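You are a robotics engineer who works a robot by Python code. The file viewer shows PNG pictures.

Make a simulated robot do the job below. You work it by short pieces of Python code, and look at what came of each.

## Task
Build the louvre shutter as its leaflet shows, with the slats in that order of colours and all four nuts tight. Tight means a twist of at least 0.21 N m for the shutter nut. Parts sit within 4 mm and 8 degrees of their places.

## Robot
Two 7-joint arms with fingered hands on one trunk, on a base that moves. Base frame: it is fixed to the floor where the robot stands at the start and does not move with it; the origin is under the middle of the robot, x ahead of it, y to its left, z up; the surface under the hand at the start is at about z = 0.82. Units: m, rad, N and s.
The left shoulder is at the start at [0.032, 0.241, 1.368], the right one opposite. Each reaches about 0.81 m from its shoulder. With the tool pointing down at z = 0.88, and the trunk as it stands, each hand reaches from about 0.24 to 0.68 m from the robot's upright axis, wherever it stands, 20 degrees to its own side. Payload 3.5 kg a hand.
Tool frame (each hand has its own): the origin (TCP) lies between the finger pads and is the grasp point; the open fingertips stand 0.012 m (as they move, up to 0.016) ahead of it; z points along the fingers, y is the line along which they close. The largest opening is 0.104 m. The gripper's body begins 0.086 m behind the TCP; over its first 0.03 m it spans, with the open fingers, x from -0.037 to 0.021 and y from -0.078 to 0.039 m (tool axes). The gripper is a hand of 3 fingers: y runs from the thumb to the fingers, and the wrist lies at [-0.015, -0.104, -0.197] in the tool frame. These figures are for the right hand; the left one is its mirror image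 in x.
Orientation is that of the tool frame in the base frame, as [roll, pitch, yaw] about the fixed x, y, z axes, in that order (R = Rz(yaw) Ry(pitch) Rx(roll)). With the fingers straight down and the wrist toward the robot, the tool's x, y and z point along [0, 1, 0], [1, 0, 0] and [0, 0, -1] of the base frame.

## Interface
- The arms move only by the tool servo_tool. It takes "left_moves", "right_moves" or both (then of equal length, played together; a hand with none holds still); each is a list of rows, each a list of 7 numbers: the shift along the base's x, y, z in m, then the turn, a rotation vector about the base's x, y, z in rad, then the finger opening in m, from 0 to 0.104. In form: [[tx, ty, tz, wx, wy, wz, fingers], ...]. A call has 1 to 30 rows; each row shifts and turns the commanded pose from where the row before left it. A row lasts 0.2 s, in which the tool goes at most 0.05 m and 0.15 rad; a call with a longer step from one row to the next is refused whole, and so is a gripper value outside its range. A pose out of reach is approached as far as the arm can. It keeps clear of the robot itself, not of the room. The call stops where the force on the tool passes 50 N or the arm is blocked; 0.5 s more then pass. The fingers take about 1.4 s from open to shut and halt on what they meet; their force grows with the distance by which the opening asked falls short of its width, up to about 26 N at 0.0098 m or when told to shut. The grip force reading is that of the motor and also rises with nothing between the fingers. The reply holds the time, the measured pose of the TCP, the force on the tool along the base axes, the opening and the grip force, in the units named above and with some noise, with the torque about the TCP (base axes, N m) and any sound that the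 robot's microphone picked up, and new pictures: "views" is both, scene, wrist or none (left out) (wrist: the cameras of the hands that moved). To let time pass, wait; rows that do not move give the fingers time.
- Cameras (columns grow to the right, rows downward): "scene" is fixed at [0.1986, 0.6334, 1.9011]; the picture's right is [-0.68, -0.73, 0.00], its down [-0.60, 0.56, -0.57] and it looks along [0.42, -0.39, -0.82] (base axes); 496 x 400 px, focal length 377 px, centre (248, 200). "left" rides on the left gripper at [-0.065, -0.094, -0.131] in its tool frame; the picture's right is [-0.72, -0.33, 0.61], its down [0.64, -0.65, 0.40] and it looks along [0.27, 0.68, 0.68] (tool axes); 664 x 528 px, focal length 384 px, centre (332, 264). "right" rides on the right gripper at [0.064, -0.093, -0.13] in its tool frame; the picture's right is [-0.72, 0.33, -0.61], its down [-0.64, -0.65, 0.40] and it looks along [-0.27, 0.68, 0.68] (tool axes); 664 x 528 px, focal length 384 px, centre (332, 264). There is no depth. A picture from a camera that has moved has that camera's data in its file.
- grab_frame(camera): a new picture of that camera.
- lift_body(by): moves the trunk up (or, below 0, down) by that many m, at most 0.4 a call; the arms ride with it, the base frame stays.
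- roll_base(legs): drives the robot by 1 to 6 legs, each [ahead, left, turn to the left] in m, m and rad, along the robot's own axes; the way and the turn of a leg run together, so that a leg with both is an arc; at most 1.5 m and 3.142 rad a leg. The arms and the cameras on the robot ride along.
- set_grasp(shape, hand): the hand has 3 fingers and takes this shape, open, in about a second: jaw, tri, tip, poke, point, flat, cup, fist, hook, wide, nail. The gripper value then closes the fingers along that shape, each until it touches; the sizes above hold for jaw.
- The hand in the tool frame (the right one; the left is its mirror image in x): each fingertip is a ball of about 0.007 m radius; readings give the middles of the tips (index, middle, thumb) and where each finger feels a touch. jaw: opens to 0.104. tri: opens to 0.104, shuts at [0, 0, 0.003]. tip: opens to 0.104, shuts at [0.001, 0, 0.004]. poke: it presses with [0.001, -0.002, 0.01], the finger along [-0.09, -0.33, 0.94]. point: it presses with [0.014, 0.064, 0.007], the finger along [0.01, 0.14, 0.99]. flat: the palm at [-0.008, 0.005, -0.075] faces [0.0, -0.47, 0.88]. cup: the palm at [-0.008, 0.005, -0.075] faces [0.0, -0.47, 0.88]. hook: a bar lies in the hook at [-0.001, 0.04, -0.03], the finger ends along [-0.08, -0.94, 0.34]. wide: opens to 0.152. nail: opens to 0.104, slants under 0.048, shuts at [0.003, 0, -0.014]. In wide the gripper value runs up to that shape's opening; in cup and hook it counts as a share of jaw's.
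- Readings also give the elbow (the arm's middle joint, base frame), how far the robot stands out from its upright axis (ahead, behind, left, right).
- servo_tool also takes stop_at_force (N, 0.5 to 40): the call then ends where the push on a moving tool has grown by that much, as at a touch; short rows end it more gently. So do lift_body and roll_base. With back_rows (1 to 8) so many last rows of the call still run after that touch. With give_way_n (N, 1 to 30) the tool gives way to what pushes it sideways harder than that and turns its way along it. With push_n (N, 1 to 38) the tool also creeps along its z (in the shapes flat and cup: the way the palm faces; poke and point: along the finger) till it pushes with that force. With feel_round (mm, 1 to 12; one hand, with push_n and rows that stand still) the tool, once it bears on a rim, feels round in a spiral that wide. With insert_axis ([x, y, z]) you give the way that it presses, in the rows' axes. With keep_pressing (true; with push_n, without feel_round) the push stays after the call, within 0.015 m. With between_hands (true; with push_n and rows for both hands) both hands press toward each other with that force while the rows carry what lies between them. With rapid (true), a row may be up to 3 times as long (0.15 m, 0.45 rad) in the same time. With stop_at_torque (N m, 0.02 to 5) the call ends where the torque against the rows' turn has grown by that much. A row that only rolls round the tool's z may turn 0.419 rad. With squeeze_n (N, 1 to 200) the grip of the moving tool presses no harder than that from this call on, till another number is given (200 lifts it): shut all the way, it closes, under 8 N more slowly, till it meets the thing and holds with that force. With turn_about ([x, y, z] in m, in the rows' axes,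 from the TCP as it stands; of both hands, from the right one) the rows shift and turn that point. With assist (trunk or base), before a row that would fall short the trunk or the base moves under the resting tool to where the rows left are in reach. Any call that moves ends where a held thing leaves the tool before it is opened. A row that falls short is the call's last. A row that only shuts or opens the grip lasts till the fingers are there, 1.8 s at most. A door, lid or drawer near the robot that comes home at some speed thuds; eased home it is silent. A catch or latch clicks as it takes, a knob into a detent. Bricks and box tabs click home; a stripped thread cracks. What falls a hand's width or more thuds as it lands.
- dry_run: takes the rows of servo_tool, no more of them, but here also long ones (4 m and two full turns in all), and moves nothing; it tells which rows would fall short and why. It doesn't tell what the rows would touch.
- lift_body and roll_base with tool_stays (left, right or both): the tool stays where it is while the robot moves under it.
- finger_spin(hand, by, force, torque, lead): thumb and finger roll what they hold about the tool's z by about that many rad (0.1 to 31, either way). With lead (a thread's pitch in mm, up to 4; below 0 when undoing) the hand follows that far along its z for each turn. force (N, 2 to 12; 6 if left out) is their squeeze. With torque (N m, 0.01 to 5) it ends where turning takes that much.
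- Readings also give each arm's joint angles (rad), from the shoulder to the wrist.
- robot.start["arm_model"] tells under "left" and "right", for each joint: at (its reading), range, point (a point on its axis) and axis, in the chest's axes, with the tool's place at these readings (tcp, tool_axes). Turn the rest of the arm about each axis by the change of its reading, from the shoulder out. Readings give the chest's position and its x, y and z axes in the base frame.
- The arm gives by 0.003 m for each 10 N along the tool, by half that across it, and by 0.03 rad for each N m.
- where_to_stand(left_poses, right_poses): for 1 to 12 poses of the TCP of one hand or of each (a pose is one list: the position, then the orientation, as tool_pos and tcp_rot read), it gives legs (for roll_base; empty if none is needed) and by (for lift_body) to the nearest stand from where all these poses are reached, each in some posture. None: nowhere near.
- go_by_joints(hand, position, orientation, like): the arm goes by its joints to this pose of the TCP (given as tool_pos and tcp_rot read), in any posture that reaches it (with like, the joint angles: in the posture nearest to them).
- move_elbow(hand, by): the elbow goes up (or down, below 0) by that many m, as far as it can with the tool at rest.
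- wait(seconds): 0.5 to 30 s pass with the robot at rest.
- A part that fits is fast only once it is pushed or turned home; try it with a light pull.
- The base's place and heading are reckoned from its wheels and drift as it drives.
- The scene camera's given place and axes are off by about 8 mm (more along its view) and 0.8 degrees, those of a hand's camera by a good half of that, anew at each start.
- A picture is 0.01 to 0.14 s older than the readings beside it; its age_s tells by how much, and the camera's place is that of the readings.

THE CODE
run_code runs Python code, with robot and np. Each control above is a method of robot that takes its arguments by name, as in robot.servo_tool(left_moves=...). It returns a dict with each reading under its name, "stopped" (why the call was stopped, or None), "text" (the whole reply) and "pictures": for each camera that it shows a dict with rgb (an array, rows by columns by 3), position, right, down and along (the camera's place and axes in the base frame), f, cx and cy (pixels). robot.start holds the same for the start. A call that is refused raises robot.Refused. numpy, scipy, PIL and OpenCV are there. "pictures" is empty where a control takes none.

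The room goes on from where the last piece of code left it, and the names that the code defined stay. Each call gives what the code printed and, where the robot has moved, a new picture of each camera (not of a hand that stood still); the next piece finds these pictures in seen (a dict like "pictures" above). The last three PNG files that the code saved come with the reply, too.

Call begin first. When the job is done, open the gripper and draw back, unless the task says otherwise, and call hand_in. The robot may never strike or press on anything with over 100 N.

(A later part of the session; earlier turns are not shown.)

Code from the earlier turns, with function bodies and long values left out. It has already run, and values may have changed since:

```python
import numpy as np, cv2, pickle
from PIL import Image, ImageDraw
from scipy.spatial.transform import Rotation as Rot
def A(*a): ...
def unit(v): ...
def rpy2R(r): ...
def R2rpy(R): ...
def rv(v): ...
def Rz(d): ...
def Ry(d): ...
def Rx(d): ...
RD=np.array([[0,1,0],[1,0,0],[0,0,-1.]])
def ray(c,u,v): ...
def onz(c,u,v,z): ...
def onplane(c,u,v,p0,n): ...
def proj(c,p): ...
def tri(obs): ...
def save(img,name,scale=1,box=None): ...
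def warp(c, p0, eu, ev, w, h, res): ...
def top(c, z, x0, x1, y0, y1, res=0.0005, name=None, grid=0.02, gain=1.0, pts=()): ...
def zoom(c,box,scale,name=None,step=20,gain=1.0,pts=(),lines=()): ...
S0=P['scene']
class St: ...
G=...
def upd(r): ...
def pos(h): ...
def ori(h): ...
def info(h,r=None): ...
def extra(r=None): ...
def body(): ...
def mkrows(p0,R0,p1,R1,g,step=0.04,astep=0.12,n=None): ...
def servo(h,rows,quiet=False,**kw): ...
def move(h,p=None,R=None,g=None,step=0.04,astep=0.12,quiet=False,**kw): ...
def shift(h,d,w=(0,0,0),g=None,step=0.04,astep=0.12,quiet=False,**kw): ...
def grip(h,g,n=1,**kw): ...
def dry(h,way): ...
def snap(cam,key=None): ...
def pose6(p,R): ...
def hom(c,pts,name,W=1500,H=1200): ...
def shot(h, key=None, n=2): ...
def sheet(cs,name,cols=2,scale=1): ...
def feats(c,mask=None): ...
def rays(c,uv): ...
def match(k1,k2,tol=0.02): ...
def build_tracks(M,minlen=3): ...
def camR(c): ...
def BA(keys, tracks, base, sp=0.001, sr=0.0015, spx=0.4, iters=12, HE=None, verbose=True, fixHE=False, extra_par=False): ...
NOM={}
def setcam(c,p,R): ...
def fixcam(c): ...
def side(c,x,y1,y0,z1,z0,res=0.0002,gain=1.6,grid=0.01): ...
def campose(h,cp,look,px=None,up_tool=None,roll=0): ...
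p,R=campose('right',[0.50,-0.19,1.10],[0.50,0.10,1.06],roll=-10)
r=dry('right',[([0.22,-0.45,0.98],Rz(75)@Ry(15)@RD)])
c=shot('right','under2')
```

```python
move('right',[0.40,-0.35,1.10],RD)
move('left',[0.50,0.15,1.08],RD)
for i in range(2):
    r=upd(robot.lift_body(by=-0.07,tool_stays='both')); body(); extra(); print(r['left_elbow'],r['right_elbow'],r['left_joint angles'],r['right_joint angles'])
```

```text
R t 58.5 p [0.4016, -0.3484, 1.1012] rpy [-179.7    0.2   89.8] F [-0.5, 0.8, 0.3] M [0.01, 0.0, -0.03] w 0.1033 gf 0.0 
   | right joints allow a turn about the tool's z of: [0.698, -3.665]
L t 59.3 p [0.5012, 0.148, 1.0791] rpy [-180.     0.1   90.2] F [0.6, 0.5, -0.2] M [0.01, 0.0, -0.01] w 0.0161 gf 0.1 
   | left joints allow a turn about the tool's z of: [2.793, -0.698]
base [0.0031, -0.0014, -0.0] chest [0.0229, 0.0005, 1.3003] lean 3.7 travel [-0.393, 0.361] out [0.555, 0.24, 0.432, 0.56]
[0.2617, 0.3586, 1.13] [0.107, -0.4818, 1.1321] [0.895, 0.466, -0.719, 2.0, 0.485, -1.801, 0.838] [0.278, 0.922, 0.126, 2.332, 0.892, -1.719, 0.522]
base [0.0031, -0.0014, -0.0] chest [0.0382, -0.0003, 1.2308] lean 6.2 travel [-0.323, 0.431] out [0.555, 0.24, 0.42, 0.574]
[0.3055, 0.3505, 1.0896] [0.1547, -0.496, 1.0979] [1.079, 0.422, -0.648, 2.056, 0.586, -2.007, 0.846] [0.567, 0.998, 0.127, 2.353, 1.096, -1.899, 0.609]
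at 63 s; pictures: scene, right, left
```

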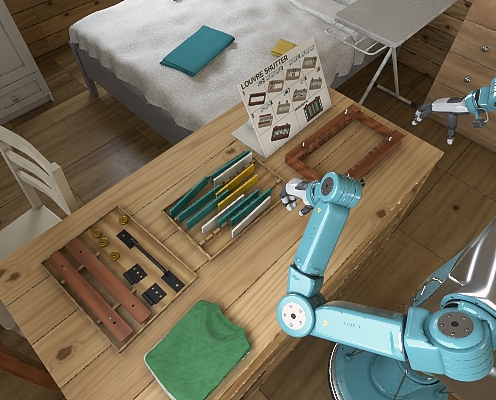

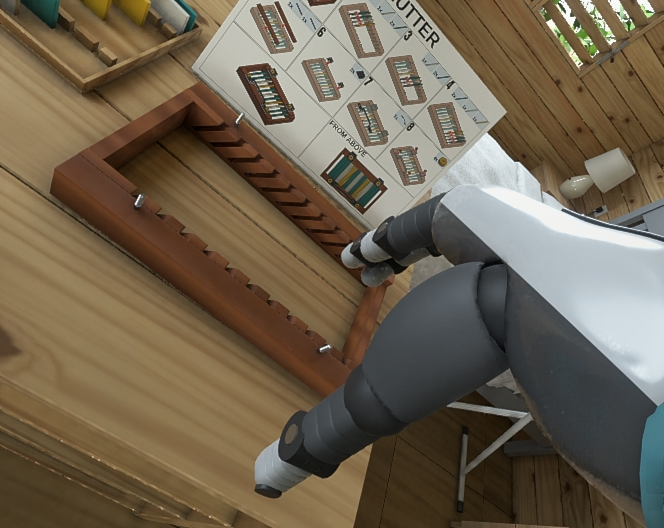

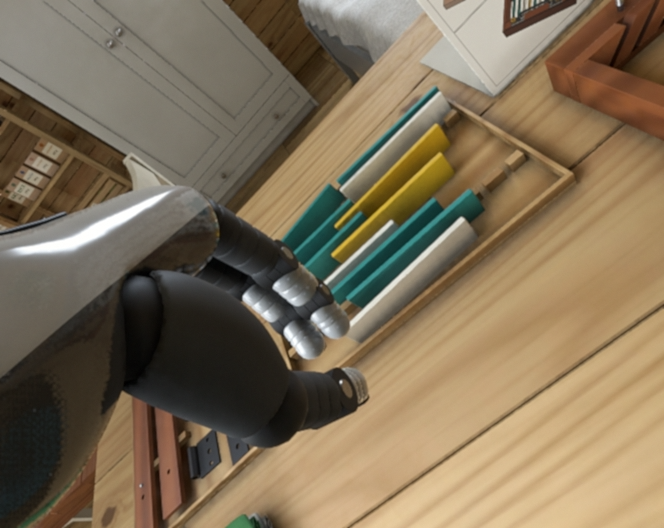

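```python
lib4=r'''
AM=robot.start['arm_model']
def fk_chest(h,q,pts=False):
    m=AM[h]; R=np.eye(3); t=np.zeros(3); Ps=[];Ax=[]
    for j in range(7):
        a=unit(m['axis'][j]); p=A(m['point'][j]); Ps.append(R@p+t); Ax.append(R@a)
        Rj=rv(a*(q[j]-m['at'][j])); t=R@(p-Rj@p)+t; R=R@Rj
    T=A(m['tool_axes']).T; U,_,V=np.linalg.svd(T); T=U@V
    out=(R@A(m['tcp'])+t,R@T)
    return out+(np.array(Ps),np.array(Ax)) if pts else out
def chest_now():
    C=A(G.r['chest axes']).T; U,_,V=np.linalg.svd(C); return A(G.r['chest position']),U@V
def fk(h,q=None):
    cp,C=chest_now(); p,R=fk_chest(h,G.r[h+'_joint angles'] if q is None else q); return cp+C@p,C@R
def chest_at(x,y,hd,z):
    zs=[0.95,1.02,1.09,1.16,1.2308,1.3003,1.3686,1.5]; ox=np.interp(z,zs,[.14,.11,.08,.055,.035,.02,.009,0]); ln=np.interp(z,zs,[21,17,13,9.3,6.2,3.7,2,0])
    return A(x,y,z)+Rz(hd)@A(ox,0,0),Rz(hd)@Ry(ln)
def ik(h,p,R,chest,q0,it=60):
    cp,C=chest; pt=C.T@(A(p)-cp); Rt=C.T@R; rg=A(AM[h]['range']); q=A(q0).copy(); mid=rg.mean(1); half=(rg[:,1]-rg[:,0])/2
    for i in range(it):
        pp,RR,Ps,Ax=fk_chest(h,q,True); e=np.r_[pt-pp,0.3*Rot.from_matrix(Rt@RR.T).as_rotvec()]
        J=np.vstack([np.cross(Ax,pp-Ps).T,0.3*Ax.T]); Ji=J.T@np.linalg.inv(J@J.T+1e-4*np.eye(6))
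        u=(q-mid)/half; dq=Ji@e+((np.eye(7)-Ji@J)@(-0.3*u**5) if i<it-8 else 0)
        dq*=min(1,0.4/np.abs(dq).max()); q=np.clip(q+dq,rg[:,0],rg[:,1])
    pp,RR,Ps,Ax=fk_chest(h,q,True)
    return q,np.linalg.norm(pt-pp)+0.2*Rot.from_matrix(Rt@RR.T).magnitude(),cp+C@Ps[3]
'''
open('lib4.py','w').write(lib4); exec(lib4)
for h in ('left','right'):
    p,R=fk(h); print(h,p-pos(h),Rot.from_matrix(R@ori(h).T).as_rotvec())
print('dresser',onz(S0,423,112,0),onz(S0,496,150,0),'iron',onz(S0,415,105,0))
RI=np.stack([A(1,0,0),A(0,-np.cos(np.radians(40)),-np.sin(np.radians(40))),A(0,np.sin(np.radians(40)),-np.cos(np.radians(40)))],1)
q0=G.r['left_joint angles']
for st in [(0.10,-0.13,-45,1.23),(0.10,-0.13,-60,1.23),(0.105,-0.30,-45,1.23)]:
    ch=chest_at(*st); print(st)
    for n,p,R in [('T4',[0.832,0.237,0.865],RD),('T4hi',[0.832,0.237,0.94],RD),('T6',[0.878,0.247,0.865],Rz(11)@RD),('T5',[0.884,0.05,0.865],RD),('W1',[0.67,0.147,0.865],RD),('s1',[0.65,-0.19,0.86],RI),('s1hi',[0.65,-0.23,0.95],RI),('s6',[0.65,-0.35,0.86],RI),('s11',[0.65,-0.51,0.87],RI)]:
        q,e,el=ik('left',p,R,ch,q0); print('  ',n,np.round(q,2),round(e,4),el)
```

```text
left [-0.0014 -0.0006  0.0005] [ 0.0003 -0.0003 -0.0008]
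right [-0.0003 -0.0002 -0.0014] [ 0.0005 -0.0001  0.0026]
dresser [ 0.8629 -1.728   0.    ] [ 0.3221 -1.7647 -0.    ] iron [ 0.9449 -1.7503  0.    ]
(0.1, -0.13, -45, 1.23)
   T4 [-0.19  0.85  0.94  1.17  0.82 -1.06 -0.14] 0.0 [0.4532 0.1984 1.0488]
   T4hi [-0.24  0.92  1.06  1.3   0.82 -1.25 -0.08] 0.0 [0.4591 0.2113 1.0695]
   T6 [-0.04  1.02  0.66  0.89  0.8  -0.92  0.1 ] 0.0 [0.4988 0.1882 1.0838]
   T5 [ 0.17  1.28 -0.25  1.26  0.9  -0.8   0.78] 0.0 [0.5361 0.1804 1.138 ]
   W1 [-0.43  0.31  1.05  2.07  0.59 -1.31  0.11] 0.0 [0.2984 0.1747 0.9798]
   s1 [ 1.23  0.92 -1.41  1.56  1.29 -1.42 -0.14] 0.0 [0.5984 0.0274 1.1423]
   s1hi [ 1.55  0.86 -1.58  1.55  1.49 -1.52 -0.09] 0.0 [ 0.6106 -0.0041  1.2002]
   s6 [ 1.33  0.34 -1.38  0.82  1.26 -1.45 -0.3 ] 0.0 [ 0.5572 -0.1444  1.133 ]
   s11 [ 1.34 -0.03 -1.07  0.46  0.84 -1.52 -0.37] 0.1171 [ 0.4888 -0.2268  1.1412]
(0.1, -0.13, -60, 1.23)
   T4 [-0.38  0.7   1.52  1.09  0.78 -1.14 -0.41] 0.0 [0.4739 0.1359 1.0399]
   T4hi [-0.43  0.76  1.63  1.23  0.76 -1.34 -0.33] 0.0 [0.481  0.1465 1.0573]
   T6 [-0.31  0.87  1.43  0.82  0.66 -1.   -0.22] 0.0 [0.5185 0.1248 1.0692]
   T5 [-0.22  0.75  0.98  1.35  0.57 -1.13  0.2 ] 0.0 [0.5036 0.0989 1.03  ]
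   W1 [-0.49  0.09  1.47  2.02  0.73 -1.31 -0.11] 0.0 [0.3025 0.1136 0.98  ]
   s1 [ 0.67  1.32 -0.9   1.81  1.28 -1.37 -0.07] 0.0 [0.6173 0.0279 1.1556]
   s1hi [ 1.24  1.31 -1.25  1.83  1.44 -1.55 -0.02] 0.0 [ 0.6311 -0.      1.1922]
   s6 [ 1.24  0.85 -1.37  1.3   1.33 -1.42 -0.07] 0.0 [ 0.6171 -0.1281  1.1402]
   s11 [ 1.32  0.26 -1.02  0.49  0.95 -1.51 -0.36] 0.0437 [ 0.5238 -0.2775  1.1383]
(0.105, -0.3, -45, 1.23)
   T4 [-0.53  1.31  0.17  0.36  2.49 -0.72 -0.9 ] 0.0347 [0.5063 0.0528 1.1526]
   T4hi [-0.47  1.37  0.68  0.21  1.93 -0.94 -0.87] 0.0142 [0.5228 0.0455 1.1808]
   T6 [-0.21  1.31  0.03  0.35  2.09 -0.69 -0.51] 0.0821 [0.5222 0.0351 1.1453]
   T5 [-0.03  1.03  0.63  0.91  0.94 -0.91 -0.12] 0.0 [0.5046 0.0178 1.0844]
   W1 [-0.44  0.42  1.45  1.59  0.9  -1.28 -0.43] 0.0 [0.3252 0.0322 1.0016]
   s1 [ 0.47  1.38 -0.73  1.89  1.26 -1.34 -0.32] 0.0 [0.5538 0.0051 1.1645]
   s1hi [ 1.06  1.39 -1.08  1.96  1.41 -1.55 -0.24] 0.0 [ 0.5719 -0.014   1.1925]
   s6 [ 1.21  0.96 -1.4   1.61  1.29 -1.42 -0.13] 0.0 [ 0.6024 -0.1318  1.1427]
   s11 [ 1.36  0.41 -1.44  0.96  1.31 -1.46 -0.23] 0.0 [ 0.5742 -0.2973  1.1407]
at 63 s; pictures: none, as the robot has not moved
```

```python
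r=upd(robot.roll_base(legs=[[0.09,-0.13,0.0],[0,0,-np.radians(50)]])); body(); extra(); info('left'); info('right')
```

```text
base [0.0904, -0.127, -0.873] chest [0.1152, -0.1574, 1.2312] lean 6.2 travel [-0.325, 0.429] out [0.555, 0.24, 0.42, 0.574]
L t 66.6 p [0.5245, -0.4177, 1.0798] rpy [-180.     0.1   40. ] F [0.6, -0.2, 0.0] M [-0.02, -0.01, 0.02] w 0.0161 gf 0.0 
R t 66.6 p [0.0787, -0.659, 1.1024] rpy [-179.8    0.2   39.8] F [-0.1, -0.2, 0.0] M [-0.01, 0.02, 0.0] w 0.1033 gf 0.1
at 67 s; pictures: scene, right, left
```

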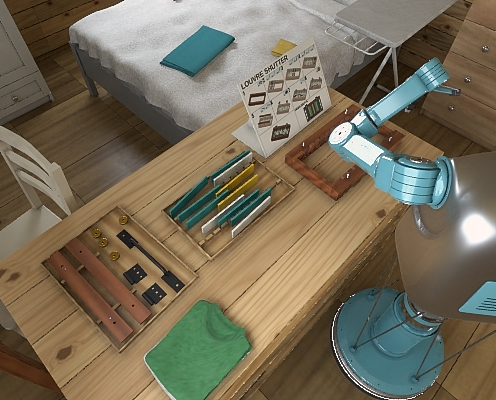

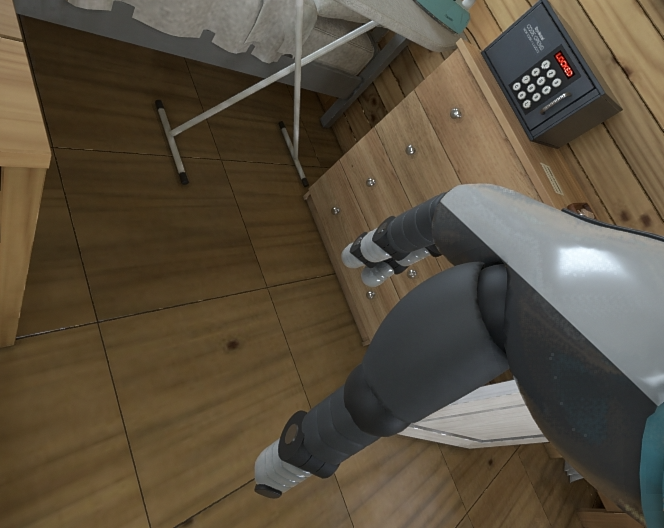

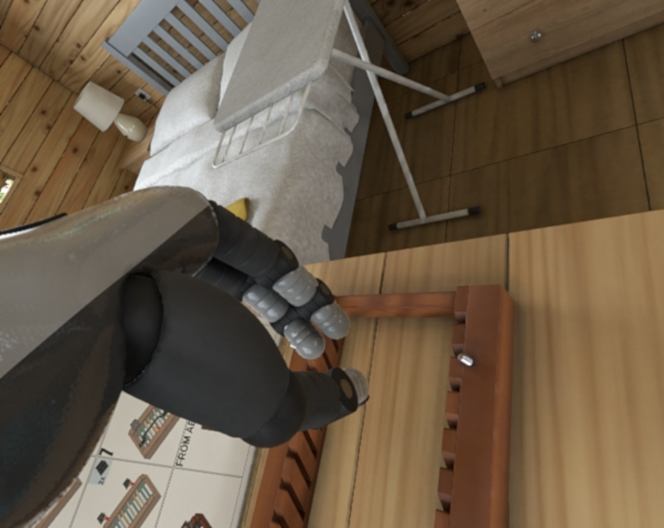

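```python
lib5=r'''
from scipy.ndimage import gaussian_filter1d, map_coordinates
def handmask(c):
    h=c['hand']; w=c['tips'][0][1]-c['tips'][2][1] if 'tips' in c else 0.118
    m=np.full((528,664),255,np.uint8)
    op=np.int32([[0,215],[180,178],[220,195],[325,250],[318,290],[260,300],[305,385],[370,428],[422,490],[422,528],[370,528],[240,462],[130,400],[88,455],[30,528],[0,528]])
    cl=np.int32([[0,215],[180,178],[220,198],[290,245],[335,285],[358,322],[374,375],[372,405],[335,424],[300,436],[265,452],[230,442],[130,398],[88,455],[30,528],[0,528]])
    if h=='right':
        op=np.int32([[335,250],[400,208],[450,178],[664,210],[664,528],[560,528],[500,380],[400,438],[330,485],[260,505],[248,460],[290,405],[342,372],[370,298],[345,285]])
        cl=np.int32([[664,210],[450,178],[380,235],[320,280],[295,320],[285,380],[330,420],[400,450],[520,400],[560,528],[664,528]])
    if w>0.05: cv2.fillPoly(m,[op],0)
    if w<0.10: cv2.fillPoly(m,[cl],0)
    return m
def edge_meas(c,segs,w,mask,spacing=5,minc=3.0):
    if 'fimg' not in c: c['fimg']=(255*(c['rgb']/255.)**0.8).astype(np.float32)
    si=[];tt=[]
    for i,(a,b) in enumerate(segs):
        if min((a-c['position'])@c['along'],(b-c['position'])@c['along'])<0.02: continue
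        L=np.linalg.norm(proj(c,a)-proj(c,b))
        if L<5: continue
        n=int(min(150,max(1,(L-4)//spacing))); m=min(0.3,2.5/L)
        t=m+(1-2*m)*(np.arange(n)+.5)/n; si+= [i]*n; tt+=list(t)
    si=np.array(si,int);tt=np.array(tt)
    if len(si)==0: return None
    S=np.array(segs); Pw=S[si,0]*(1-tt[:,None])+S[si,1]*tt[:,None]; uv=proj(c,Pw)
    T=proj(c,Pw+1e-3*(S[si,1]-S[si,0]))-uv; T/=np.linalg.norm(T,axis=1,keepdims=True); N=np.stack([-T[:,1],T[:,0]],1)
    Hh,Ww=mask.shape
    ok=(uv[:,0]>w+3)&(uv[:,0]<Ww-w-3)&(uv[:,1]>w+3)&(uv[:,1]<Hh-w-3)
    ok[ok]=mask[uv[ok,1].astype(int),uv[ok,0].astype(int)]>0
    if ok.sum()==0: return None
    si,tt,uv,T,N=si[ok],tt[ok],uv[ok],T[ok],N[ok]
    s=np.arange(-w-2,w+2.01,0.25); prof=0
    for k in (-2,-1,0,1,2):
        q=(uv[:,None]+s[None,:,None]*N[:,None]+k*T[:,None]-0.5).astype(np.float32)
        prof=prof+cv2.remap(c['fimg'],q[...,0],q[...,1],cv2.INTER_CUBIC)/5
    g=np.linalg.norm(gaussian_filter1d(prof,2.5,axis=1,order=1),axis=2)*4
    pk=np.zeros_like(g,bool); pk[:,1:-1]=(g[:,1:-1]>=g[:,:-2])&(g[:,1:-1]>g[:,2:]); pk&=np.abs(s)<=w
    sc=np.where(pk,np.sqrt(g)*np.exp(-0.5*(s/(0.8*w))**2),0); j=np.clip(sc.argmax(1),1,len(s)-2); r=np.arange(len(j))
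    g0,g1,g2=g[r,j-1],g[r,j],g[r,j+1]; off=s[j]+0.25*np.clip(0.5*(g0-g2)/(g0-2*g1+g2-1e-9),-1,1)
    ok=(sc[r,j]>0)&(g1>minc)
    return si[ok],tt[ok],(uv+off[:,None]*N)[ok],N[ok],np.minimum(g1[ok]/8,1)
def efit(model,x0,sig,cs,ws=(6,4,3,2,1.5),masks=None,verbose=True,prior=None,minc=3.0,spx=0.6):
    # model(x,c)-> list of segments
    x=A(x0).copy(); sig=A(sig); xp=x.copy() if prior is None else A(prior)
    for w in ws:
        ms=[edge_meas(c,model(x,c),w,handmask(c) if masks is None else masks(x,c),minc=minc) for c in cs]
        def res(x):
            out=[]
            for c,m in zip(cs,ms):
                if m is None: continue
                S=np.array(model(x,c)); si,tt,uv,N,wt=m
                out.append(((proj(c,S[si,0]*(1-tt[:,None])+S[si,1]*tt[:,None])-uv)*N).sum(1))
            return np.concatenate(out)
        wt=np.concatenate([m[4] for m in ms if m is not None])
        r=res(x); J=np.stack([(res(x+np.eye(len(x))[j]*1e-5)-r)/1e-5 for j in range(len(x))],1); dx=np.zeros(len(x))
        for it in range(8):
            rr=r+J@dx; W=wt/(1+(rr/max(0.5,w*0.35))**2)**2/spx**2
            Hm=J.T@(J*W[:,None])+np.diag(1/sig**2); dx=-np.linalg.solve(Hm,J.T@(W*r)+(x-xp)/sig**2)
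        x=x+dx
    rr=r+J@dx; sd=np.sqrt(np.diag(np.linalg.inv(Hm)))
    if verbose: print('fit n',len(rr),'med',round(float(np.median(np.abs(rr))),2),'in',round(float(np.mean(np.abs(rr)<0.7)),2),'x',x,'sd',sd*1000)
    G.lastfit=(ms,rr,sd)
    return x
def drawsegs(c,segs,name=None,box=None,scale=2,gain=1.3,col=(0,255,0),dots=True,im=None):
    if box is None: box=(0,0,c['rgb'].shape[1],c['rgb'].shape[0])
    box=[int(b) for b in box]
    if im is None: im=zoom(c,box,scale,step=0,gain=gain)
    d=ImageDraw.Draw(im)
    for a,b in segs:
        if min((a-c['position'])@c['along'],(b-c['position'])@c['along'])<0.02: continue
        p=(proj(c,a)-box[:2])*scale-.5;q=(proj(c,b)-box[:2])*scale-.5
        n=int(min(2000,max(2,np.linalg.norm(p-q)/4)))
        if dots: d.point([tuple(np.round(p+(q-p)*t)) for t in np.linspace(0,1,n)],fill=col)
        else: d.line([*p,*q],fill=col)
    if name: im.save(name)
    return im
def frame_local(D,cam):
    # D: half width, half length, inner half, groove half, slot0 left y, opening, pitch, rail inner y
    hw,hl,hi,hg,y0,op,pt,ry=D; S=[]
    def add(a,b,z0=0,z1=0): S.append((A(a[0],a[1],z0),A(b[0],b[1],z1)))
    add((-hw,-hl),(-hw,hl)); add((hw,-hl),(hw,hl)); add((-hw,hl),(hw,hl))
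    add((-hi,ry),(hi,ry))
    for s in (-1,1):
        add((s*hi,-hl),(s*hw,-hl)); add((s*hi,ry),(s*hi,y0))
        for i in range(11):
            yl=y0-pt*i
            add((s*hi,yl),(s*hg,yl))
            add((s*hi,yl-op-0.001),(s*hi,yl-pt+0.001))
            add((s*hg,yl),(s*hg,yl-op))
    return S
def fT(x): return A(x[0],x[1],x[3]),rv([0,0,x[2]])
def frame_segs(x,c=None,D=None):
    p,R=fT(x); S=np.array(frame_local(G.D if D is None else D,None)); return S@R.T+p
'''
open('lib5.py','w').write(lib5); exec(lib5)
G.D=A(0.125,0.205,0.0835,0.0955,0.1445,0.0105,0.031,0.188)
cs=[G.shots[k] for k in ['fr%d'%i for i in range(8)]+['leaf1','leaf2','leaf4','sl3','sl4','sl5','r0']]
x=efit(lambda x,c:frame_segs(x[:4],c,x[4:]),np.r_[0.649,-0.332,0,0.8645,G.D],[.003,.003,.01,.002]+[.001]*6+[.0003,.001],cs,ws=(3,2,1.5,1.5))
G.D=x[4:]; FR0=x[:4].copy()
for c in cs: efit(frame_segs,FR0,[.01,.01,.03,.0003],[c],ws=(3,2,1.5))
drawsegs(G.shots['fr1'],frame_segs(FR0),'a.png',(0,0,480,420),3)
drawsegs(G.shots['sl5'],frame_segs(FR0),'b.png',(300,40,664,420),3)
```

```text
fit n 3432 med 0.16 in 0.94 x [ 0.6486 -0.3313  0.0008  0.8667  0.1249  0.2045  0.0829  0.095   0.1437  0.0105  0.031   0.1876] sd [0.0333 0.1046 0.1382 0.0506 0.0264 0.1068 0.0327 0.0515 0.1307 1.     0.0183 0.1101]
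fit n 250 med 0.14 in 0.97 x [ 0.6487 -0.3313  0.0016  0.8665] sd [0.062  0.0607 0.409  0.1463]
fit n 287 med 0.12 in 0.98 x [ 0.6486 -0.3314  0.0011  0.8668] sd [0.0594 0.0789 0.4488 0.1283]
fit n 224 med 0.15 in 0.92 x [ 0.6486 -0.3312  0.0002  0.8666] sd [0.1126 0.0973 0.5089 0.1751]
fit n 221 med 0.2 in 0.95 x [ 0.6483 -0.3313  0.0014  0.8668] sd [0.1094 0.0673 0.5565 0.162 ]
fit n 257 med 0.14 in 0.96 x [ 0.6486 -0.3315  0.0006  0.8667] sd [0.1223 0.1826 0.5557 0.1757]
fit n 208 med 0.07 in 0.99 x [ 0.6486 -0.3313  0.0013  0.8667] sd [0.0697 0.0832 0.4692 0.1594]
fit n 264 med 0.1 in 0.97 x [ 0.6483 -0.3314  0.0006  0.8669] sd [0.0595 0.0769 0.4374 0.1271]
fit n 291 med 0.11 in 0.99 x [ 0.6488 -0.3315  0.0004  0.8667] sd [0.1166 0.1085 0.5619 0.1483]
fit n 251 med 0.11 in 0.9 x [ 0.6487 -0.3312  0.0008  0.8667] sd [0.1111 0.0785 0.6113 0.162 ]
fit n 124 med 0.08 in 0.89 x [ 0.6487 -0.3316  0.0012  0.8667] sd [0.1916 0.1686 0.7248 0.2714]
fit n 166 med 0.09 in 0.98 x [ 0.6486 -0.3312  0.001   0.8667] sd [0.1764 0.0758 0.6394 0.2291]
fit n 215 med 0.18 in 0.92 x [ 0.6488 -0.3317  0.0006  0.8664] sd [0.134  0.1017 0.7174 0.1837]
fit n 186 med 0.08 in 0.96 x [ 0.6487 -0.3314  0.0011  0.8665] sd [0.2519 0.0823 0.8127 0.2725]
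fit n 261 med 0.13 in 0.94 x [ 0.6487 -0.3314  0.0008  0.8665] sd [0.0852 0.0942 0.5752 0.1616]
fit n 224 med 0.16 in 0.93 x [ 0.6485 -0.3311 -0.0004  0.8667] sd [0.1168 0.0729 0.5137 0.1696]
at 67 s; pictures: a.png, b.png
```

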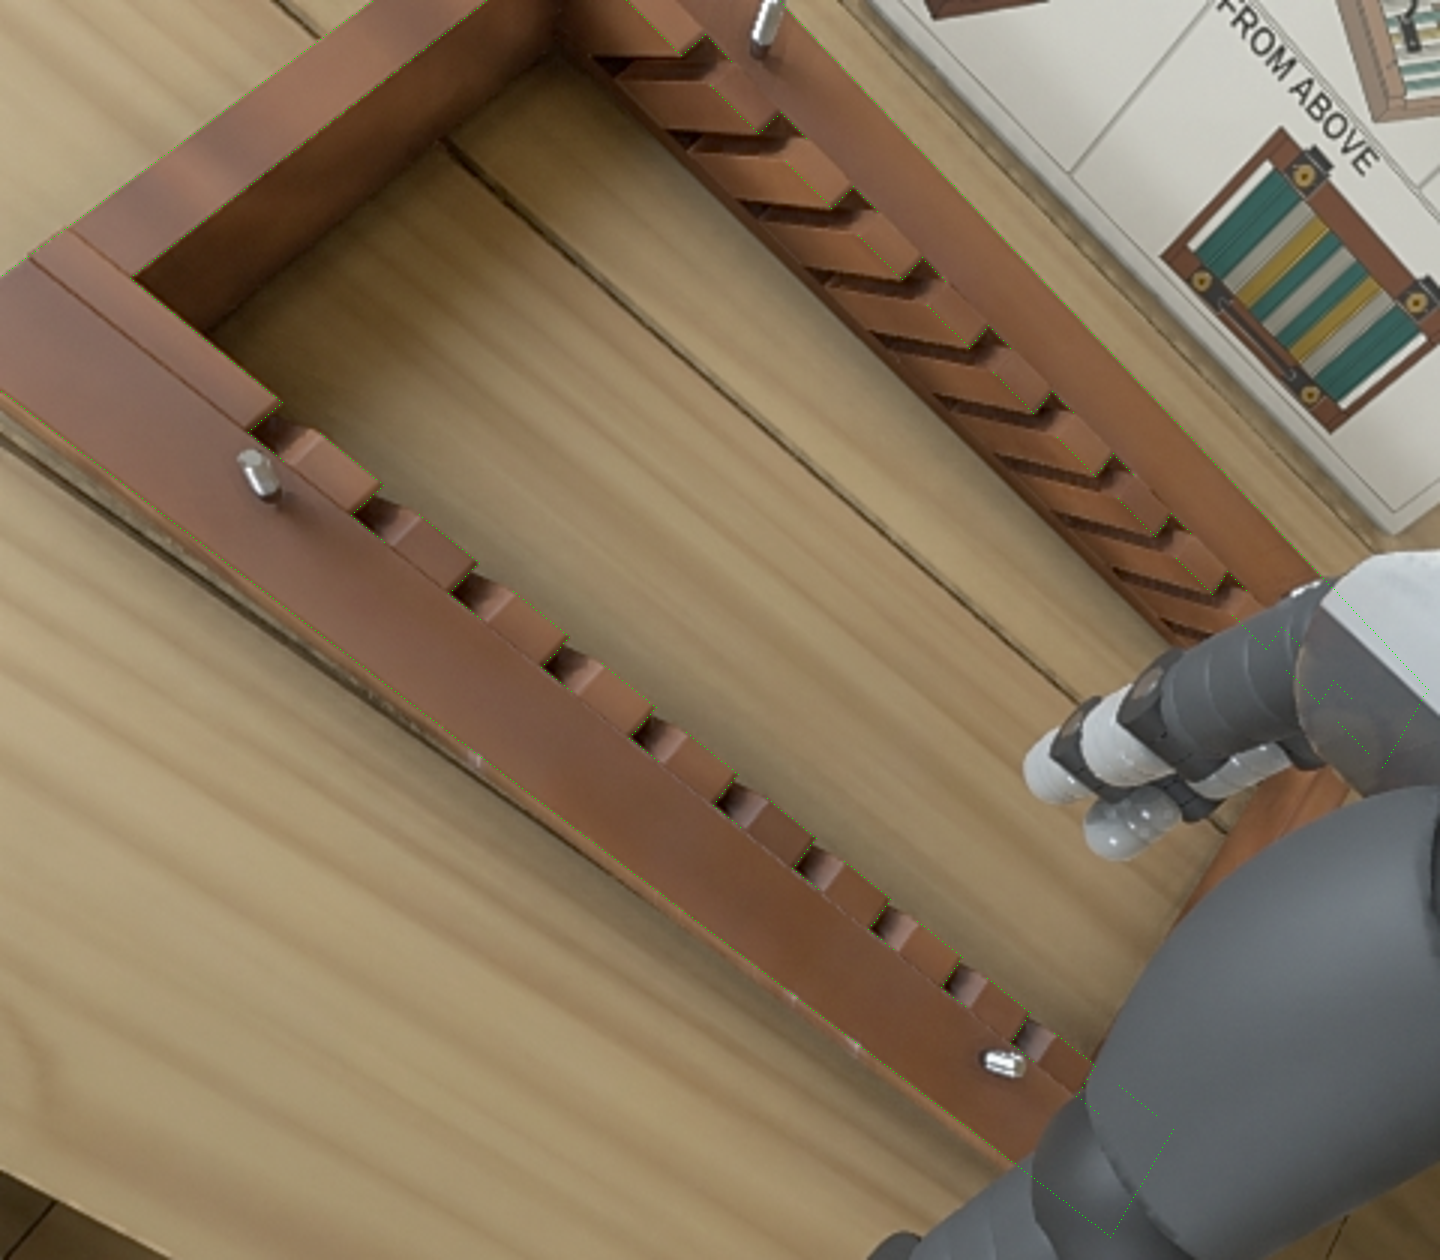

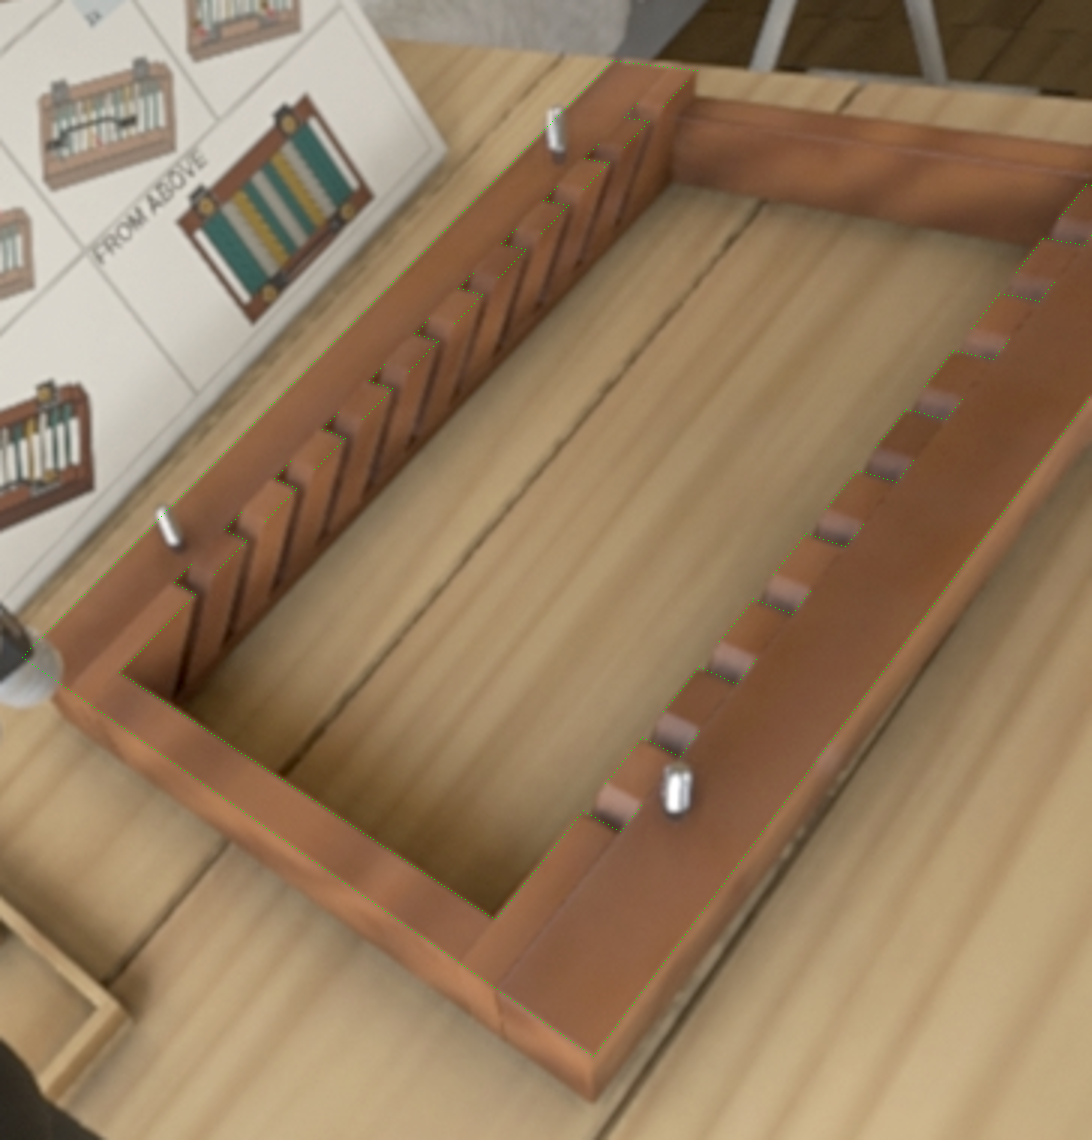

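```python
def wall_segs(x,c):
    p,R=fT(FR0); S=[]
    for i in range(11):
        for y in x[:2]:
            S.append([[0.0829,y-0.031*i+(-0.02-z)*np.tan(x[2]),z] for z in (-0.034,-0.007)])
    S.append([[0.0829,0.17,x[3]],[0.0829,-0.17,x[3]]])
    return np.array(S)@R.T+p
cs2=[G.shots[k] for k in ['fr1','fr6','fr7','leaf1','leaf2','leaf3','leaf4','r0']]
xw=efit(wall_segs,[0.1437+0.0165,0.1437+0.0065,np.radians(40),-0.0467],[.002,.002,.1,.002],cs2,ws=(2.5,2,1.5,1.5),minc=1.5)
print(np.degrees(xw[2]),(xw[0]-xw[1])*np.cos(xw[2]))
im=side(G.shots['leaf2'],0.6486+0.0829,-0.27,-0.36,0.885,0.815,res=0.0001,grid=0.005); im2=side(G.shots['leaf4'],0.6486+0.0829,-0.17,-0.26,0.885,0.815,res=0.0001,grid=0.005)
save(np.vstack([im,im2]),'a.png')
lib6=r'''
def box_edges(p,R,half,cp,allvis=True):
    # visible edges of a box
    S=[]; q=R.T@(cp-p); half=A(half)
    for ax in range(3):
        a,b=[(1,2),(2,0),(0,1)][ax]
        for sa in (-1,1):
            for sb in (-1,1):
                v=np.zeros(3); v[a]=sa*half[a]; v[b]=sb*half[b]; e=np.zeros(3); e[ax]=half[ax]
                va=sa*q[a]>half[a]; vb=sb*q[b]>half[b]
                vis=(va or vb) if allvis else (va!=vb)
                S.append((p+R@(v-e),p+R@(v+e)) if vis else (p+R@v,p+R@v))
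    return S
def box_corners(p,R,half): return np.array([p+R@(A(half)*A(a,b,c)) for a in(-1,1) for b in(-1,1) for c in(-1,1)])
def paint_out(m,c,pts,grow=0):
    pts=np.array(pts); pts=pts[(pts-c['position'])@c['along']>0.01]
    if len(pts)<3: return m
    h=cv2.convexHull(np.int32(np.round(proj(c,pts)-0.5))); cv2.fillConvexPoly(m,h,0)
    if grow: cv2.polylines(m,[h],True,0,2*grow)
    return m
def tray_slat(x,L=0.188,T=0.006,W=0.042):
    # x: cx,cy,yaw,ztop ; box axes: length(+y), thickness, width
    R=rv([0,0,x[2]])@RD; return A(x[0],x[1],x[3]-W/2),R,A(L/2,T/2,W/2)
def top_edges(x,L=0.188,T=0.006):
    R=rv([0,0,x[2]]); p=A(x[0],x[1],x[3]); cs=[p+R@A(a*T/2,b*L/2,0) for a,b in ((-1,-1),(-1,1),(1,1),(1,-1))]
    return [(cs[i],cs[(i+1)%4]) for i in range(4)]
def tray_masks(name):
    def f(x,c):
        m=handmask(c)
        me=G.slats[name]
        for k,s in G.slats.items():
            if k!=name and abs(s[0]-c['position'][0])<abs(me[0]-c['position'][0]): paint_out(m,c,box_corners(*tray_slat(s)),2)
        return m
    return f
def fit_tray_slat(name,cs,ws=(3,2,1.5),verbose=False,sz=0.0003):
    x=efit(lambda x,c:box_edges(*tray_slat(x,W=G.W),c['position']),G.slats[name],[.004,.004,.03,sz],cs,ws=ws,masks=tray_masks(name),verbose=verbose)
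    return x
'''
open('lib6.py','w').write(lib6); exec(lib6)
ends=dict(W1=((0.664,0.241),(0.678,0.053)),T1=((0.698,0.215),(0.701,0.027)),T2=((0.722,0.248),(0.727,0.060)),W2=((0.741,0.302),(0.746,0.114)),Y1=((0.773,0.206),(0.777,0.017)),T3=((0.790,0.328),(0.797,0.140)),Y2=((0.812,0.182),(0.823,-0.007)),T4=((0.830,0.331),(0.834,0.143)),W3=((0.865,0.147),(0.866,-0.041)),T5=((0.886,0.143),(0.882,-0.045)),T6=((0.858,0.339),(0.895,0.155)))
G.slats={k:A((a[0]+b[0])/2,(a[1]+b[1])/2,np.arctan2(-(a[0]-b[0]),a[1]-b[1]),0.867) for k,(a,b) in ends.items()}
cs3=[G.shots[k] for k in ['sl0','sl1','sl2','sl6','sl7','l0','fr5','r0']]
for k in G.slats:
    print(k,end=' ')
    x=efit(lambda x,c:box_edges(*tray_slat(x[:4],*x[4:]),c['position']),np.r_[G.slats[k],0.188,0.006,0.042],[.003,.003,.03,.003,.002,.001,.003],cs3,ws=(3,2,1.5,1.5),masks=tray_masks(k))
    G.slats[k]=x[:4]
```

```text
fit n 1024 med 0.1 in 1.0 x [ 0.1602  0.1509  0.6966 -0.0457] sd [0.0672 0.0718 4.5948 0.0628]
39.910476475171734 0.007084892137356608
W1 fit n 791 med 0.11 in 0.95 x [0.6705 0.1469 0.073  0.868  0.1877 0.0072 0.04  ] sd [0.0688 0.116  0.4887 0.1465 0.2305 0.0595 0.1517]
T1 fit n 675 med 0.12 in 0.98 x [0.699  0.1204 0.0151 0.8676 0.1866 0.0072 0.0397] sd [0.0877 0.1152 0.5604 0.1537 0.2298 0.0659 0.1954]
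T2 fit n 510 med 0.1 in 0.97 x [0.7238 0.1537 0.0221 0.8676 0.186  0.0071 0.0436] sd [0.1199 0.138  0.6915 0.1879 0.2736 0.0736 0.582 ]
W2 fit n 437 med 0.1 in 0.95 x [0.7423 0.2079 0.022  0.8681 0.1879 0.0073 0.04  ] sd [0.1779 0.1762 0.8043 0.2632 0.342  0.0854 0.3622]
Y1 fit n 623 med 0.13 in 0.91 x [0.774  0.1115 0.0196 0.8675 0.1868 0.0075 0.0409] sd [0.1421 0.1417 0.766  0.1799 0.2813 0.0831 0.205 ]
T3 fit n 323 med 0.1 in 0.98 x [0.7925 0.2338 0.0353 0.868  0.1875 0.0076 0.0397] sd [0.2983 0.2332 1.2379 0.3589 0.4327 0.1279 0.2216]
Y2 fit n 551 med 0.11 in 0.98 x [0.8158 0.0882 0.055  0.8678 0.1883 0.0074 0.0393] sd [0.1741 0.2344 0.8497 0.189  0.4648 0.096  0.1769]
T4 fit n 214 med 0.08 in 0.99 x [0.8302 0.237  0.0163 0.8683 0.187  0.0074 0.042 ] sd [0.3975 0.3215 1.6291 0.4292 0.5854 0.1449 3.    ]
W3 fit n 552 med 0.14 in 0.91 x [0.8636 0.0529 0.0117 0.8681 0.1868 0.0078 0.0371] sd [0.2118 0.1638 0.9708 0.2021 0.3136 0.1104 0.2055]
T5 fit n 401 med 0.12 in 0.94 x [ 0.8822  0.0496 -0.0222  0.8683  0.1895  0.0057  0.042 ] sd [0.4406 0.2284 1.2243 0.3989 0.5227 0.1224 3.    ]
T6 fit n 255 med 0.1 in 0.92 x [0.8768 0.2461 0.1734 0.8687 0.1861 0.0058 0.0397] sd [0.6142 0.3656 1.9854 0.6052 0.7332 0.1781 0.2328]
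at 67 s; pictures: a.png
```

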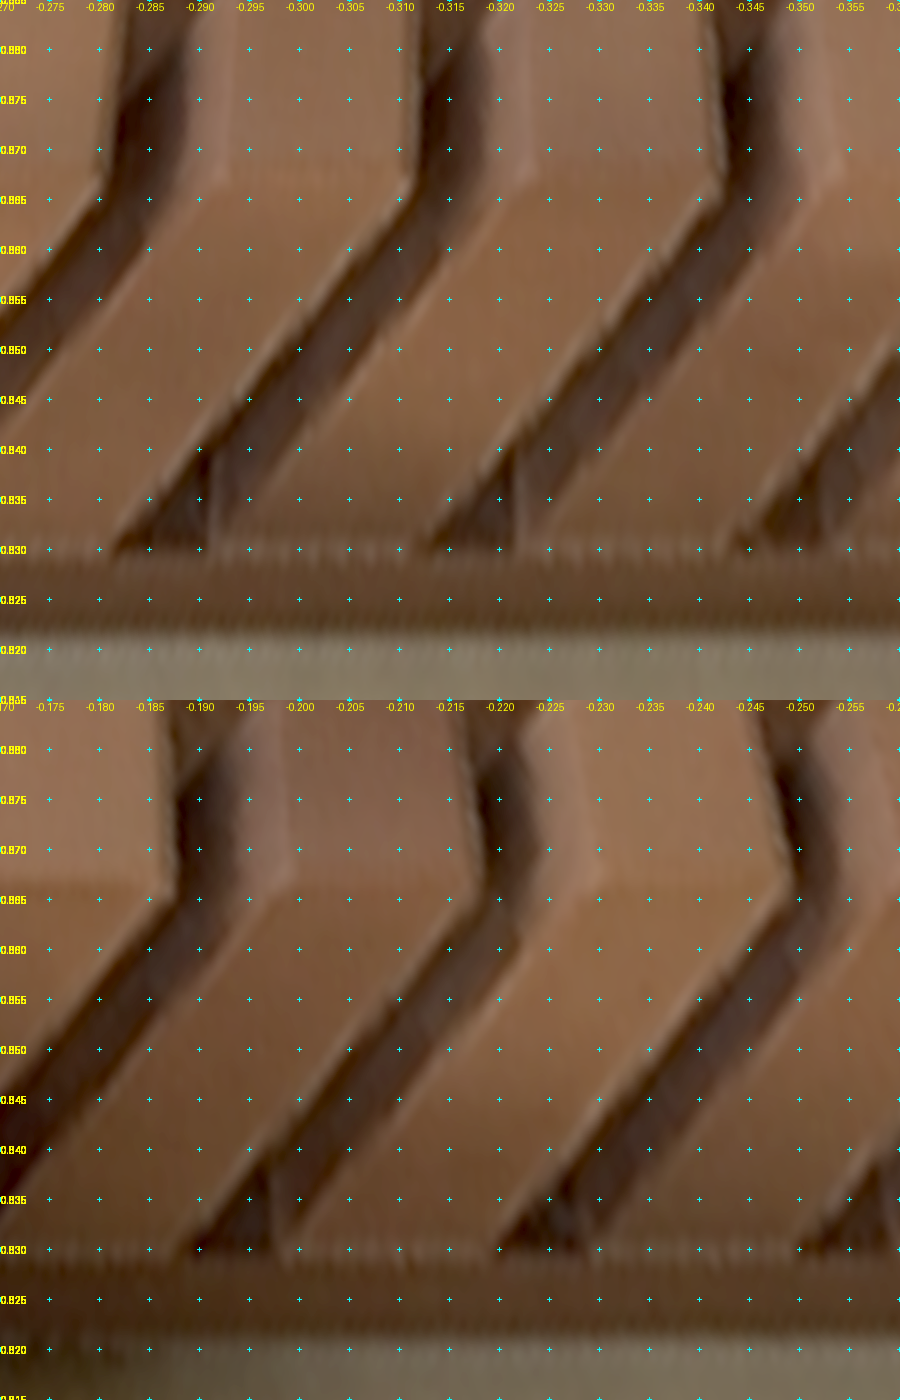

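```python
G.W=0.040
exec(lib6.replace('L=0.188,T=0.006,W=0.042','L=0.187,T=0.007,W=0.040').replace('L=0.188,T=0.006','L=0.187,T=0.007'))
way=[([0.62,-0.22,1.00],Rz(-45)@Ry(10)@RD),([0.62,-0.05,1.00],Rz(-30)@Ry(10)@RD),([0.70,0.24,0.99],Ry(5)@RD)]
r=dry('left',way)
move('left',*way[0]); c=shot('left','a0')
FR=efit(frame_segs,FR0,[.01,.01,.03,.001],[c],ws=(14,10,7,5,3,2,1.5))
drawsegs(c,frame_segs(FR),'a.png')
```

```text
every row is in reach
left fingertips at the last pose, as now bent (base frame): [[0.714, 0.234, 0.984], [0.714, 0.251, 0.984], [0.683, 0.24, 0.988]]
L t 68.3 p [0.6203, -0.2209, 1.0013] rpy [-169.9    0.    45.1] F [0.8, -0.1, 0.1] M [-0.03, -0.01, -0.01] w 0.0161 gf 0.2 
   | left joints allow a turn about the tool's z of: [3.665, -2.269]
fit n 369 med 0.16 in 0.93 x [ 0.6484 -0.3316 -0.0008  0.8656] sd [0.0332 0.0466 0.2785 0.1042]
at 69 s; pictures: scene, left, a.png
```

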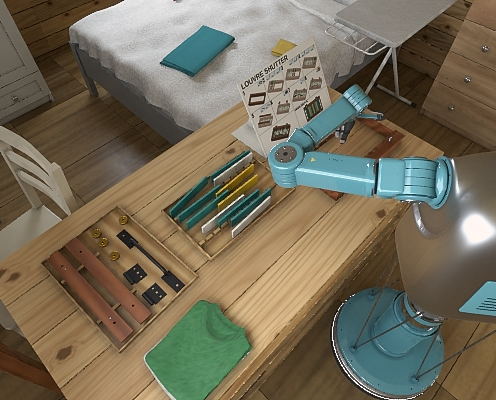

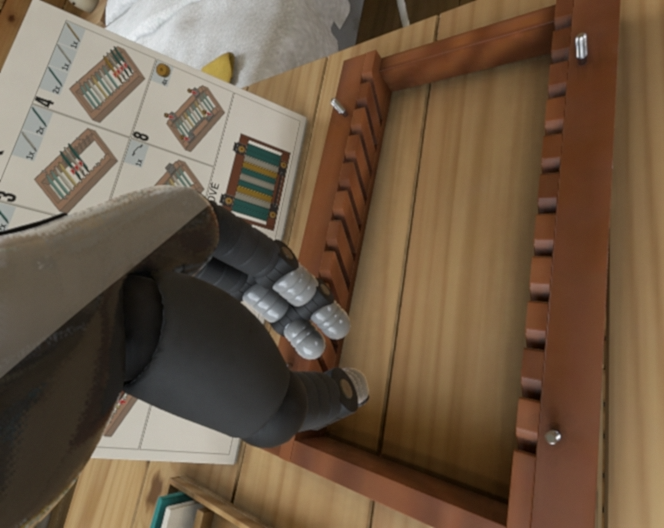

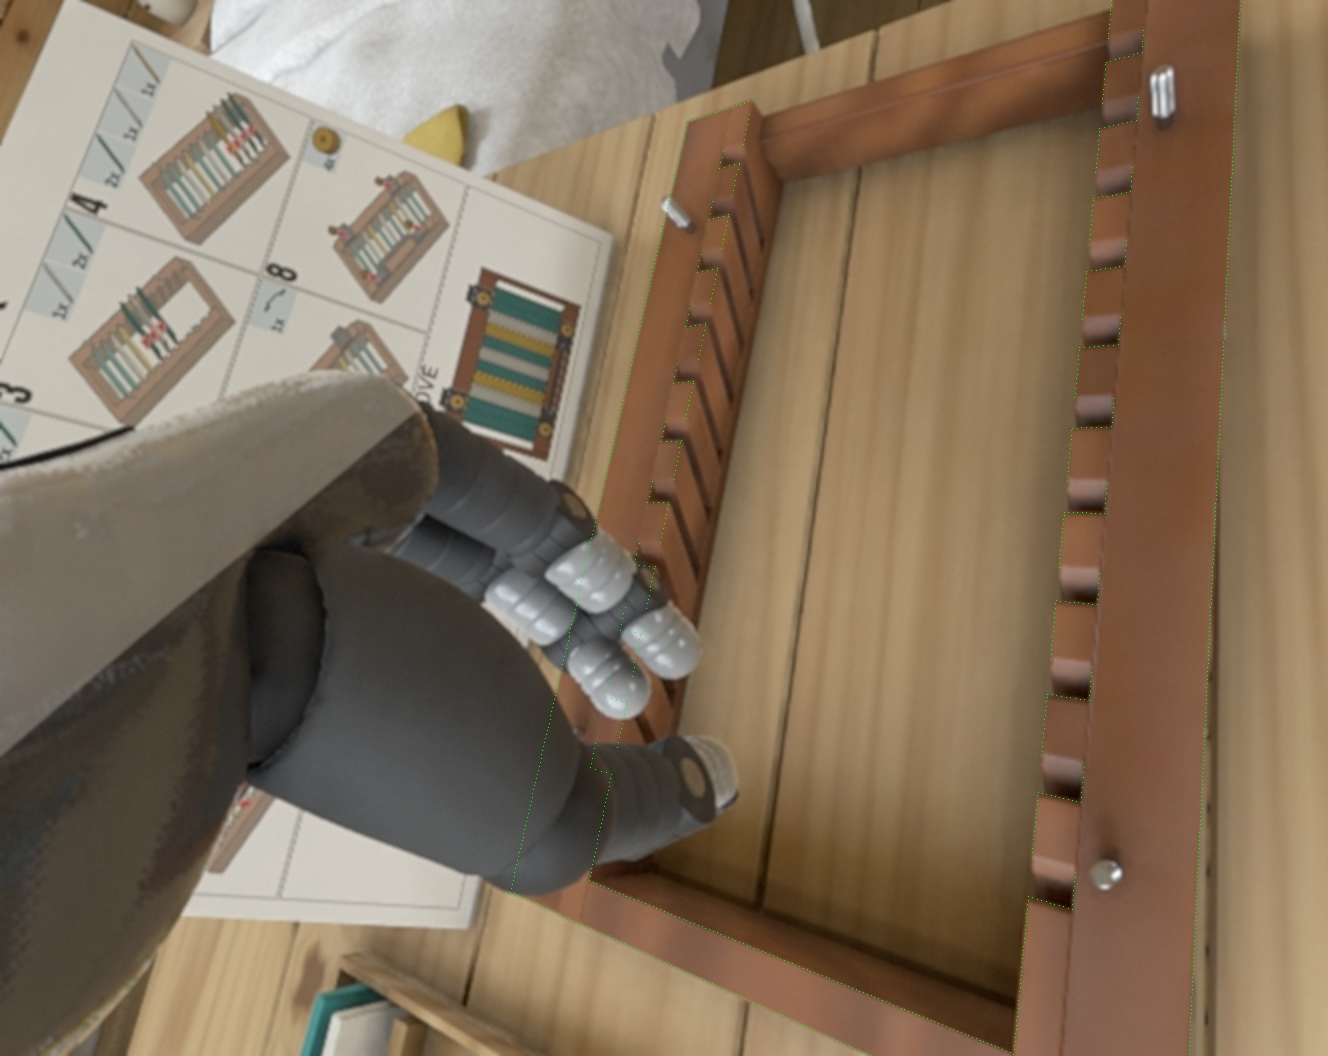

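```python
move('left',*way[1],quiet=True); move('left',*way[2],quiet=True); c1=shot('left','a1')
def tray_pose(name,dy=0.0):
    s=G.slats[name]; R=rv([0,0,s[2]])@RD
    return A(s[0],s[1],s[3])+R[:,0]*dy,R
p,R=tray_pose('T3')
move('left',p+[0,0,0.045],R); c2=shot('left','a2')
for c in (c1,c2):
    for k in ['T3','T4','Y1','W2']:
        x=fit_tray_slat(k,[c],ws=(5,3,2,1.5)); print(k,x,(x-G.slats[k])*1000,G.lastfit[2]*1000)
segs=sum([box_edges(*tray_slat(s),c2['position']) for s in G.slats.values()],[])
im=drawsegs(c2,segs,col=(255,0,0))
tips=[c2['tp']+c2['tR']@t for t in c2['tips']]
d=ImageDraw.Draw(im)
for t in tips:
    u,v=proj(c2,t)*2; rr=2*383.6*0.007/((t-c2['position'])@c2['along']); d.ellipse([u-rr,v-rr,u+rr,v+rr],outline=(255,0,255))
im.save('a.png')
```

```text
L t 74.1 p [0.7916, 0.2356, 0.9145] rpy [179.9   0.6  92.1] F [-0.3, 0.0, 0.3] M [0.0, -0.04, -0.01] w 0.0162 gf 0.0 
   | left joints allow a turn about the tool's z of: [1.047, 0.0]
T3 [0.7932 0.2333 0.0345 0.8679] [ 0.6598 -0.4998 -0.8392 -0.0207] [0.2056 0.3355 1.7982 0.2957]
T4 [0.8311 0.2362 0.0139 0.8682] [ 0.9087 -0.7625 -2.4608 -0.0466] [0.2469 0.338  2.2173 0.2945]
Y1 [0.7746 0.1107 0.0197 0.8674] [ 0.5442 -0.7895  0.0439 -0.0811] [0.1462 0.1837 0.7818 0.2485]
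W2 [0.7429 0.2071 0.0214 0.8681] [ 0.6355 -0.8036 -0.6148  0.0163] [0.1491 0.2494 1.0502 0.2983]
T3 [0.793  0.2328 0.032  0.8679] [ 0.5394 -0.9415 -3.3365 -0.0633] [0.1226 0.1123 0.6057 0.2483]
T4 [0.8308 0.2359 0.0128 0.8681] [ 0.5811 -1.0967 -3.5393 -0.1587] [0.2022 0.1905 1.7333 0.2816]
Y1 [0.7741 0.1116 0.0178 0.8673] [ 0.0834  0.1566 -1.8045 -0.2087] [0.1042 0.1607 0.808  0.258 ]
W2 [0.7429 0.2079 0.0195 0.8677] [ 0.6315  0.0124 -2.4735 -0.4105] [0.1009 3.9992 0.4963 0.2734]
at 75 s; pictures: scene, left, a.png
```

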